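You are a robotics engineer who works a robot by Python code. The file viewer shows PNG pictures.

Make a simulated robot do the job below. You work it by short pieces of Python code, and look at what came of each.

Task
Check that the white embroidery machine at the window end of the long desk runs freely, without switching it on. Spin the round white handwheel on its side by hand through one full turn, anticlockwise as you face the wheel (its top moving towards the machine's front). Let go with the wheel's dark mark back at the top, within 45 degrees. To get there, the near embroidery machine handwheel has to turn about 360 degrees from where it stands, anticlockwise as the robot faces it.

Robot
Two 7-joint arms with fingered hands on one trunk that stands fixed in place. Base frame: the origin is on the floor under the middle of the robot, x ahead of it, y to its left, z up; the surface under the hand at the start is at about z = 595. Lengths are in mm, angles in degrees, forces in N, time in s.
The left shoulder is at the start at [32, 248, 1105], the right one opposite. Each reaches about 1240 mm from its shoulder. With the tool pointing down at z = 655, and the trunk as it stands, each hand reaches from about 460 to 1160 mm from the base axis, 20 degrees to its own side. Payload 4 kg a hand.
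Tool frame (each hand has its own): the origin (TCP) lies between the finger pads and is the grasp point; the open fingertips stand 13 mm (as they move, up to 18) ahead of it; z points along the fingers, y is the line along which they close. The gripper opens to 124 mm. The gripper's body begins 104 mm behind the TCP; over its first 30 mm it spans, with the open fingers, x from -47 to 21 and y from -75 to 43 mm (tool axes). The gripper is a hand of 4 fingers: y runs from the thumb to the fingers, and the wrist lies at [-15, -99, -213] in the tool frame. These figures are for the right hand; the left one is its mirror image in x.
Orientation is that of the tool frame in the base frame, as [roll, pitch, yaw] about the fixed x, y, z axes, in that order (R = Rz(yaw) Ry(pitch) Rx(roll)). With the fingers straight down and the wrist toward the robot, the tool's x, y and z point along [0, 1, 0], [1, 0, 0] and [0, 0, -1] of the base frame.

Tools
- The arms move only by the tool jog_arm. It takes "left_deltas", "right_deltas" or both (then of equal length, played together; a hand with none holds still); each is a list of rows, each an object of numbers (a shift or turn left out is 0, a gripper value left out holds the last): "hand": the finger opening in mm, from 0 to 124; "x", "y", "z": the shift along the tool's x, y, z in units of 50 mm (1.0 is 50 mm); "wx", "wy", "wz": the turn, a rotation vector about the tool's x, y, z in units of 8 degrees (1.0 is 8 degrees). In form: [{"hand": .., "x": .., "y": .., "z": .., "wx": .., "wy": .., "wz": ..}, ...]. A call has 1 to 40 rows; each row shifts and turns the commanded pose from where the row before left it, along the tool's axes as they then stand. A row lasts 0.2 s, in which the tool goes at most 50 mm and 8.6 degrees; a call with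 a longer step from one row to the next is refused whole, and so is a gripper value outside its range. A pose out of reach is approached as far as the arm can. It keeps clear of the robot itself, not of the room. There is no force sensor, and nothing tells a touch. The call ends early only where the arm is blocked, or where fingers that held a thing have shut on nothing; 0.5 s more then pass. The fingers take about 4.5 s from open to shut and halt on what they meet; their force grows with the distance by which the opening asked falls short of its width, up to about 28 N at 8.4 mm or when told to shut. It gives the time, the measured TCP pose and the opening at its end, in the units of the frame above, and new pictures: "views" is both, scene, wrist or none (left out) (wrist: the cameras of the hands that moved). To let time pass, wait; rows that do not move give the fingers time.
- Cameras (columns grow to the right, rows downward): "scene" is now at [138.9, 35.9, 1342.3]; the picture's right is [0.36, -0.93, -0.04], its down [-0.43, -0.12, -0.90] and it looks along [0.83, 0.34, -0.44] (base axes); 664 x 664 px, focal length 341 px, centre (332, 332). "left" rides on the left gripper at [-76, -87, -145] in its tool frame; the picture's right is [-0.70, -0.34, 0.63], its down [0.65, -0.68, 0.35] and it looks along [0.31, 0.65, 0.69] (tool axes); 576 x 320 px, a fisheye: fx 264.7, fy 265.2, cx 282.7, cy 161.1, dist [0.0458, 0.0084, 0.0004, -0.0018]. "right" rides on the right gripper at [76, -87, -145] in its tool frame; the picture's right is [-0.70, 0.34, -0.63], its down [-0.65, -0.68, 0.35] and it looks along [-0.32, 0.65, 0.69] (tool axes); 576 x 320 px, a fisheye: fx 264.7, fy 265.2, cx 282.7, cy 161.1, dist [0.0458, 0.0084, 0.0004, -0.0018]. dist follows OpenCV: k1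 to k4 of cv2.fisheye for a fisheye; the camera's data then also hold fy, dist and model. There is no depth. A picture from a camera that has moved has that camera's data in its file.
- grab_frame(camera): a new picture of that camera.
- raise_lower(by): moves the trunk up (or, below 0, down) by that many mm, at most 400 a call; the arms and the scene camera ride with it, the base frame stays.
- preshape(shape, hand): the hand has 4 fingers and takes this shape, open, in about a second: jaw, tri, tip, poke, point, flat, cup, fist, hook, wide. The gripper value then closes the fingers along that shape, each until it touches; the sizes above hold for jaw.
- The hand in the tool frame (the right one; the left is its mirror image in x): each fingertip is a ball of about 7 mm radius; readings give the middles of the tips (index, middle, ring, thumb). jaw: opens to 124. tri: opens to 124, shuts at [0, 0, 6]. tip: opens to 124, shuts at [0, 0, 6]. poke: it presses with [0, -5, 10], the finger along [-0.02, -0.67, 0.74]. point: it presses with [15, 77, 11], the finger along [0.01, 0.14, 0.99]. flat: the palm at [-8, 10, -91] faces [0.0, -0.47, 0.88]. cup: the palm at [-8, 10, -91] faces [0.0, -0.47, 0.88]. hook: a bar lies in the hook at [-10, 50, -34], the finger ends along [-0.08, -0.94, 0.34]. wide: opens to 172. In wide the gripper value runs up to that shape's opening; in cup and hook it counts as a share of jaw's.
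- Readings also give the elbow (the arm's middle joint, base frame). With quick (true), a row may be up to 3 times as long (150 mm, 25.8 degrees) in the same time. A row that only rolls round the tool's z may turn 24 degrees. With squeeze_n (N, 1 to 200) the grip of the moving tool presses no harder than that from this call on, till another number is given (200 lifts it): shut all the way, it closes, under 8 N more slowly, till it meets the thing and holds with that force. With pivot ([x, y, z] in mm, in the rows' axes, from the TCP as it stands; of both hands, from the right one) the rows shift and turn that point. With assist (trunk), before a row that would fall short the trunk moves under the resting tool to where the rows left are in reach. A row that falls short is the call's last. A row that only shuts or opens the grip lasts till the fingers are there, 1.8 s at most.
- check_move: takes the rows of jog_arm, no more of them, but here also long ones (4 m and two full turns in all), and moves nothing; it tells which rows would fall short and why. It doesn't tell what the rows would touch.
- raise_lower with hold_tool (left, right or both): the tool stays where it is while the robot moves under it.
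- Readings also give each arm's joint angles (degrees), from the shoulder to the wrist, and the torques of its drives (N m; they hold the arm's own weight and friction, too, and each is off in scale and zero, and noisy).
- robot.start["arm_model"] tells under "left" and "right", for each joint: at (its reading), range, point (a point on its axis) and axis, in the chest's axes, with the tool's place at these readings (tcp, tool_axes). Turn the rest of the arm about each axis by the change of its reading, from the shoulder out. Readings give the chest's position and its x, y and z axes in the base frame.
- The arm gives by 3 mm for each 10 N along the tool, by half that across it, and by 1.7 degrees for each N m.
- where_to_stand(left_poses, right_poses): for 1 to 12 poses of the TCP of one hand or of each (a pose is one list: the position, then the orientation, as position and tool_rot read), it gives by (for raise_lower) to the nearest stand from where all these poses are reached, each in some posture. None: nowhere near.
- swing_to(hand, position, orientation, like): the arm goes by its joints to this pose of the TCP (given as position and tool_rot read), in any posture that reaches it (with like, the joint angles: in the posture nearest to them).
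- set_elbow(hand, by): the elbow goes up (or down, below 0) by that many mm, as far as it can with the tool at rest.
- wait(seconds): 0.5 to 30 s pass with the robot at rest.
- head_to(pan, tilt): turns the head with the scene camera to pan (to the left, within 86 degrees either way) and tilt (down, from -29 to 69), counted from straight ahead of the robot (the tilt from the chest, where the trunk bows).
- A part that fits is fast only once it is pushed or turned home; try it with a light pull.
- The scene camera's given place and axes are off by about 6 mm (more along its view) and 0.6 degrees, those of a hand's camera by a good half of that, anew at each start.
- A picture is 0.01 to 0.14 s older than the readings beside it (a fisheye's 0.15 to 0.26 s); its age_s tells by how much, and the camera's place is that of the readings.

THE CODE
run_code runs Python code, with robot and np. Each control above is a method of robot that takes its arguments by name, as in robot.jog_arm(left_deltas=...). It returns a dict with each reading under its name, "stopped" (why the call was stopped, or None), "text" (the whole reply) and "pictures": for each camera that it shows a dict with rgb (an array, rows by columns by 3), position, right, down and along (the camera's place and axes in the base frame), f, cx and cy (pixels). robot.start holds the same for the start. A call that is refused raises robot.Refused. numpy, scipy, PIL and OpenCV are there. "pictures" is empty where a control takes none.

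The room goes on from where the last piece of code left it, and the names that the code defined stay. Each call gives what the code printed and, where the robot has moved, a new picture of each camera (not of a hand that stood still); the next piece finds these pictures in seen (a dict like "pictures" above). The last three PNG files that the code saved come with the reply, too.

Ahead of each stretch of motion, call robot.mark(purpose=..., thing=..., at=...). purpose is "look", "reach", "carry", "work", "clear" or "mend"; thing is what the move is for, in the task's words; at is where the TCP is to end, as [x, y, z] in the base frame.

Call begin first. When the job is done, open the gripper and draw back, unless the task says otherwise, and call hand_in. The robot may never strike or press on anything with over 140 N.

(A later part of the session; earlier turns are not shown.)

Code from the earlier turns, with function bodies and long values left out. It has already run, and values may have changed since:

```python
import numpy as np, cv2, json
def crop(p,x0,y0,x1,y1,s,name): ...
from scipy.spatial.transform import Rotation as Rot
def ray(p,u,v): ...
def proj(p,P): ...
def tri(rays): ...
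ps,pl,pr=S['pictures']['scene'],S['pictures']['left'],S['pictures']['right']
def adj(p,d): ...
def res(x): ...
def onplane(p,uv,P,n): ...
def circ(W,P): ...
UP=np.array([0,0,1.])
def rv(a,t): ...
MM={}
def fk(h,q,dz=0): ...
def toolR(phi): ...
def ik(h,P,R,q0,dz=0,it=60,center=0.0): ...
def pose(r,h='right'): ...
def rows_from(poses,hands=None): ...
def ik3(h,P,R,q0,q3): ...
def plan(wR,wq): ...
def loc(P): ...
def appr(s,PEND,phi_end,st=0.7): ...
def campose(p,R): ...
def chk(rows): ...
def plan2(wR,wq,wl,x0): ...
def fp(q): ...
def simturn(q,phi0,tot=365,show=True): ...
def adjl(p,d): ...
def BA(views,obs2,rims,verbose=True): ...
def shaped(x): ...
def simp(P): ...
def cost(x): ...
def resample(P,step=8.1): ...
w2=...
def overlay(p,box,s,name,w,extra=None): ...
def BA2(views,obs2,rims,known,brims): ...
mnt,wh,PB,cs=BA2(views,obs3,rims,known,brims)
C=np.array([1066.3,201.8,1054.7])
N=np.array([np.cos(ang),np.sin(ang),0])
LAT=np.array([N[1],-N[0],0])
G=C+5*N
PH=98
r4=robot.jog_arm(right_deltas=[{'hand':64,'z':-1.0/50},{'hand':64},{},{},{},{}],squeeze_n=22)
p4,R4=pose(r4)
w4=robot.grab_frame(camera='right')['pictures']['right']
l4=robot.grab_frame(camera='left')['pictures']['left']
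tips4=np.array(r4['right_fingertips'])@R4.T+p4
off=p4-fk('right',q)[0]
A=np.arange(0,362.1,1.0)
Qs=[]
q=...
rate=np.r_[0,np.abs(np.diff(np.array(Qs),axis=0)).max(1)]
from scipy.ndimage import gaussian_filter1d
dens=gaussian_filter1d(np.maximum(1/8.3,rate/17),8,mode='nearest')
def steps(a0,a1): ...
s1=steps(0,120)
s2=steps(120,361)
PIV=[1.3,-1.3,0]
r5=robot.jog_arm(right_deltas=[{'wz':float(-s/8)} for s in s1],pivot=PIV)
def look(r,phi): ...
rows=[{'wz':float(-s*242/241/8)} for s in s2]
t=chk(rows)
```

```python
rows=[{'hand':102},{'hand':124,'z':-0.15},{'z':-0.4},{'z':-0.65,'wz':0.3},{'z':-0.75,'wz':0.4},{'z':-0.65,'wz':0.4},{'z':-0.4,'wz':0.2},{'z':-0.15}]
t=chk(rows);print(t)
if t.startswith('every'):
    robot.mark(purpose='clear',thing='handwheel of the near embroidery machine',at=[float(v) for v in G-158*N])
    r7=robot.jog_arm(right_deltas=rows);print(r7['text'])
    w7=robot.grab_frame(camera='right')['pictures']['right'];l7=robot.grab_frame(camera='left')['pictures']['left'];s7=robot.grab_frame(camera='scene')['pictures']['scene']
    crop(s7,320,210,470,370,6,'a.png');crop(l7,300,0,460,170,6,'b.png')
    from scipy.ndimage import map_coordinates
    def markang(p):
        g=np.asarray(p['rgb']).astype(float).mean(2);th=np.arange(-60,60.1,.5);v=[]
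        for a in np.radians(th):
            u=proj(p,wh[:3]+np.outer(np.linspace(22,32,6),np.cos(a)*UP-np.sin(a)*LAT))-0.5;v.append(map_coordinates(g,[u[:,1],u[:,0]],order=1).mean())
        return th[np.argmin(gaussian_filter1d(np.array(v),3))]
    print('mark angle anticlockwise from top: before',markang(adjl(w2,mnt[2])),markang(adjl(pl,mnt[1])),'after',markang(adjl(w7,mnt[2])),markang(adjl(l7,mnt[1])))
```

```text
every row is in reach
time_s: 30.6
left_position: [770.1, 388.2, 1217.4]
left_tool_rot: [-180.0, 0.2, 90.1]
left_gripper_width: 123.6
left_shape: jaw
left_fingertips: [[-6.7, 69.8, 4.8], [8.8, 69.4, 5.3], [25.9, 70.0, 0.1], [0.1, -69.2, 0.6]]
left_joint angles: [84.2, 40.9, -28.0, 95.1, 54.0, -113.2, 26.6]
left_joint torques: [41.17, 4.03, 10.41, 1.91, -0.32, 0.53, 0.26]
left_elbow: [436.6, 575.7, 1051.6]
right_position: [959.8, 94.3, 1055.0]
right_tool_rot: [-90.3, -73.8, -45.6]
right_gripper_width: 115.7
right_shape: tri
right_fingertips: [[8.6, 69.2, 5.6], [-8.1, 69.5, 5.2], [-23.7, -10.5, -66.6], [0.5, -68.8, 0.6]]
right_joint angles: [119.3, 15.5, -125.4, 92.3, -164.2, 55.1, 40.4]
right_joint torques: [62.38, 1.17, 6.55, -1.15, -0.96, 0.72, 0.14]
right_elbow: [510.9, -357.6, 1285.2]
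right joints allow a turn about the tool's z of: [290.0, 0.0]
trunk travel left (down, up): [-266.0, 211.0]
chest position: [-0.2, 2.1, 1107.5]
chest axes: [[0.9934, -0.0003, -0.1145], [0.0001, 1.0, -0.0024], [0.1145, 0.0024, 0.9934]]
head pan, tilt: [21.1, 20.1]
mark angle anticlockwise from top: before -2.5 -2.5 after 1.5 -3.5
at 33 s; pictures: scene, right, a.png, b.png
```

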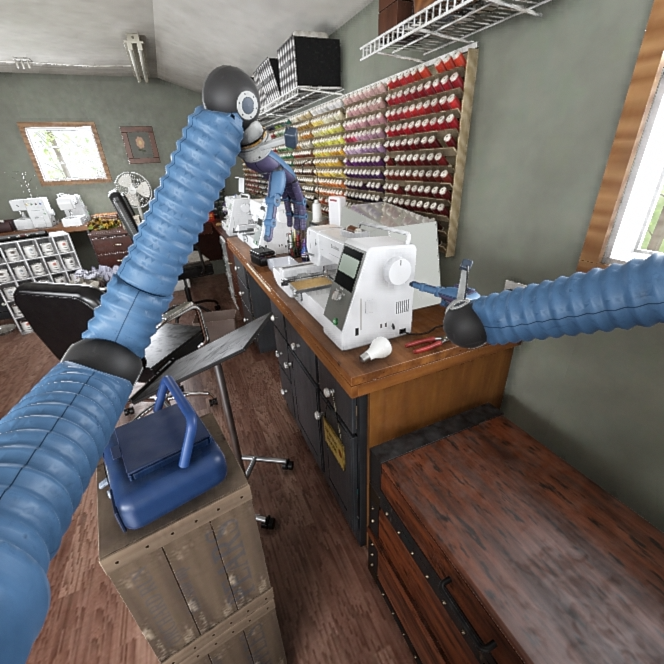

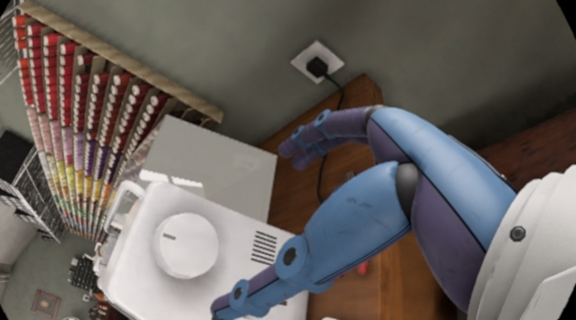

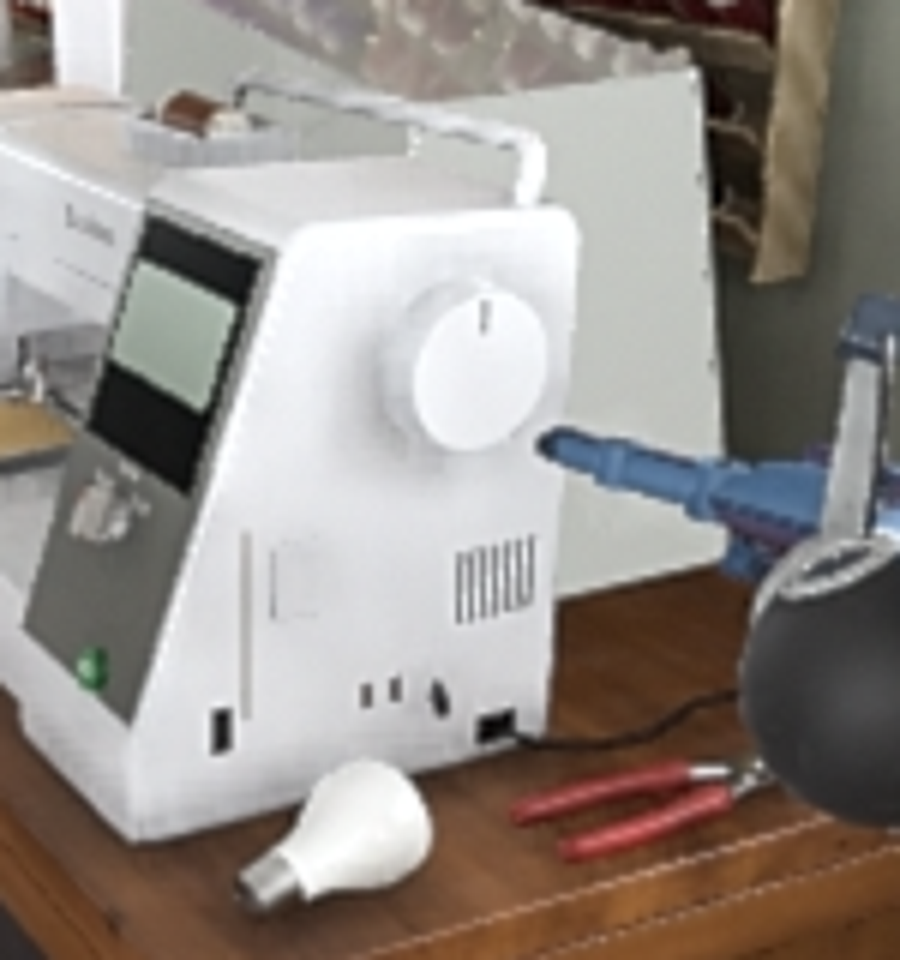

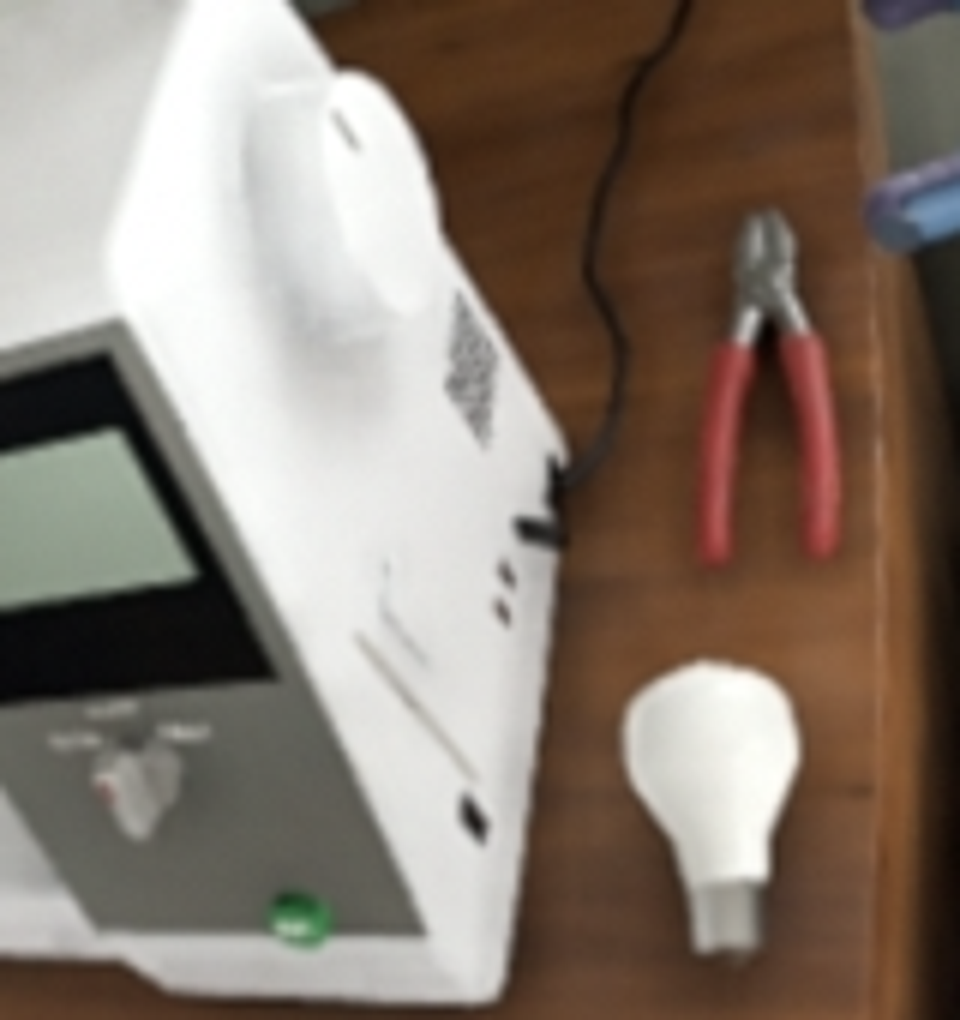

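Request:
hand_in()

```text
Handed in.
```

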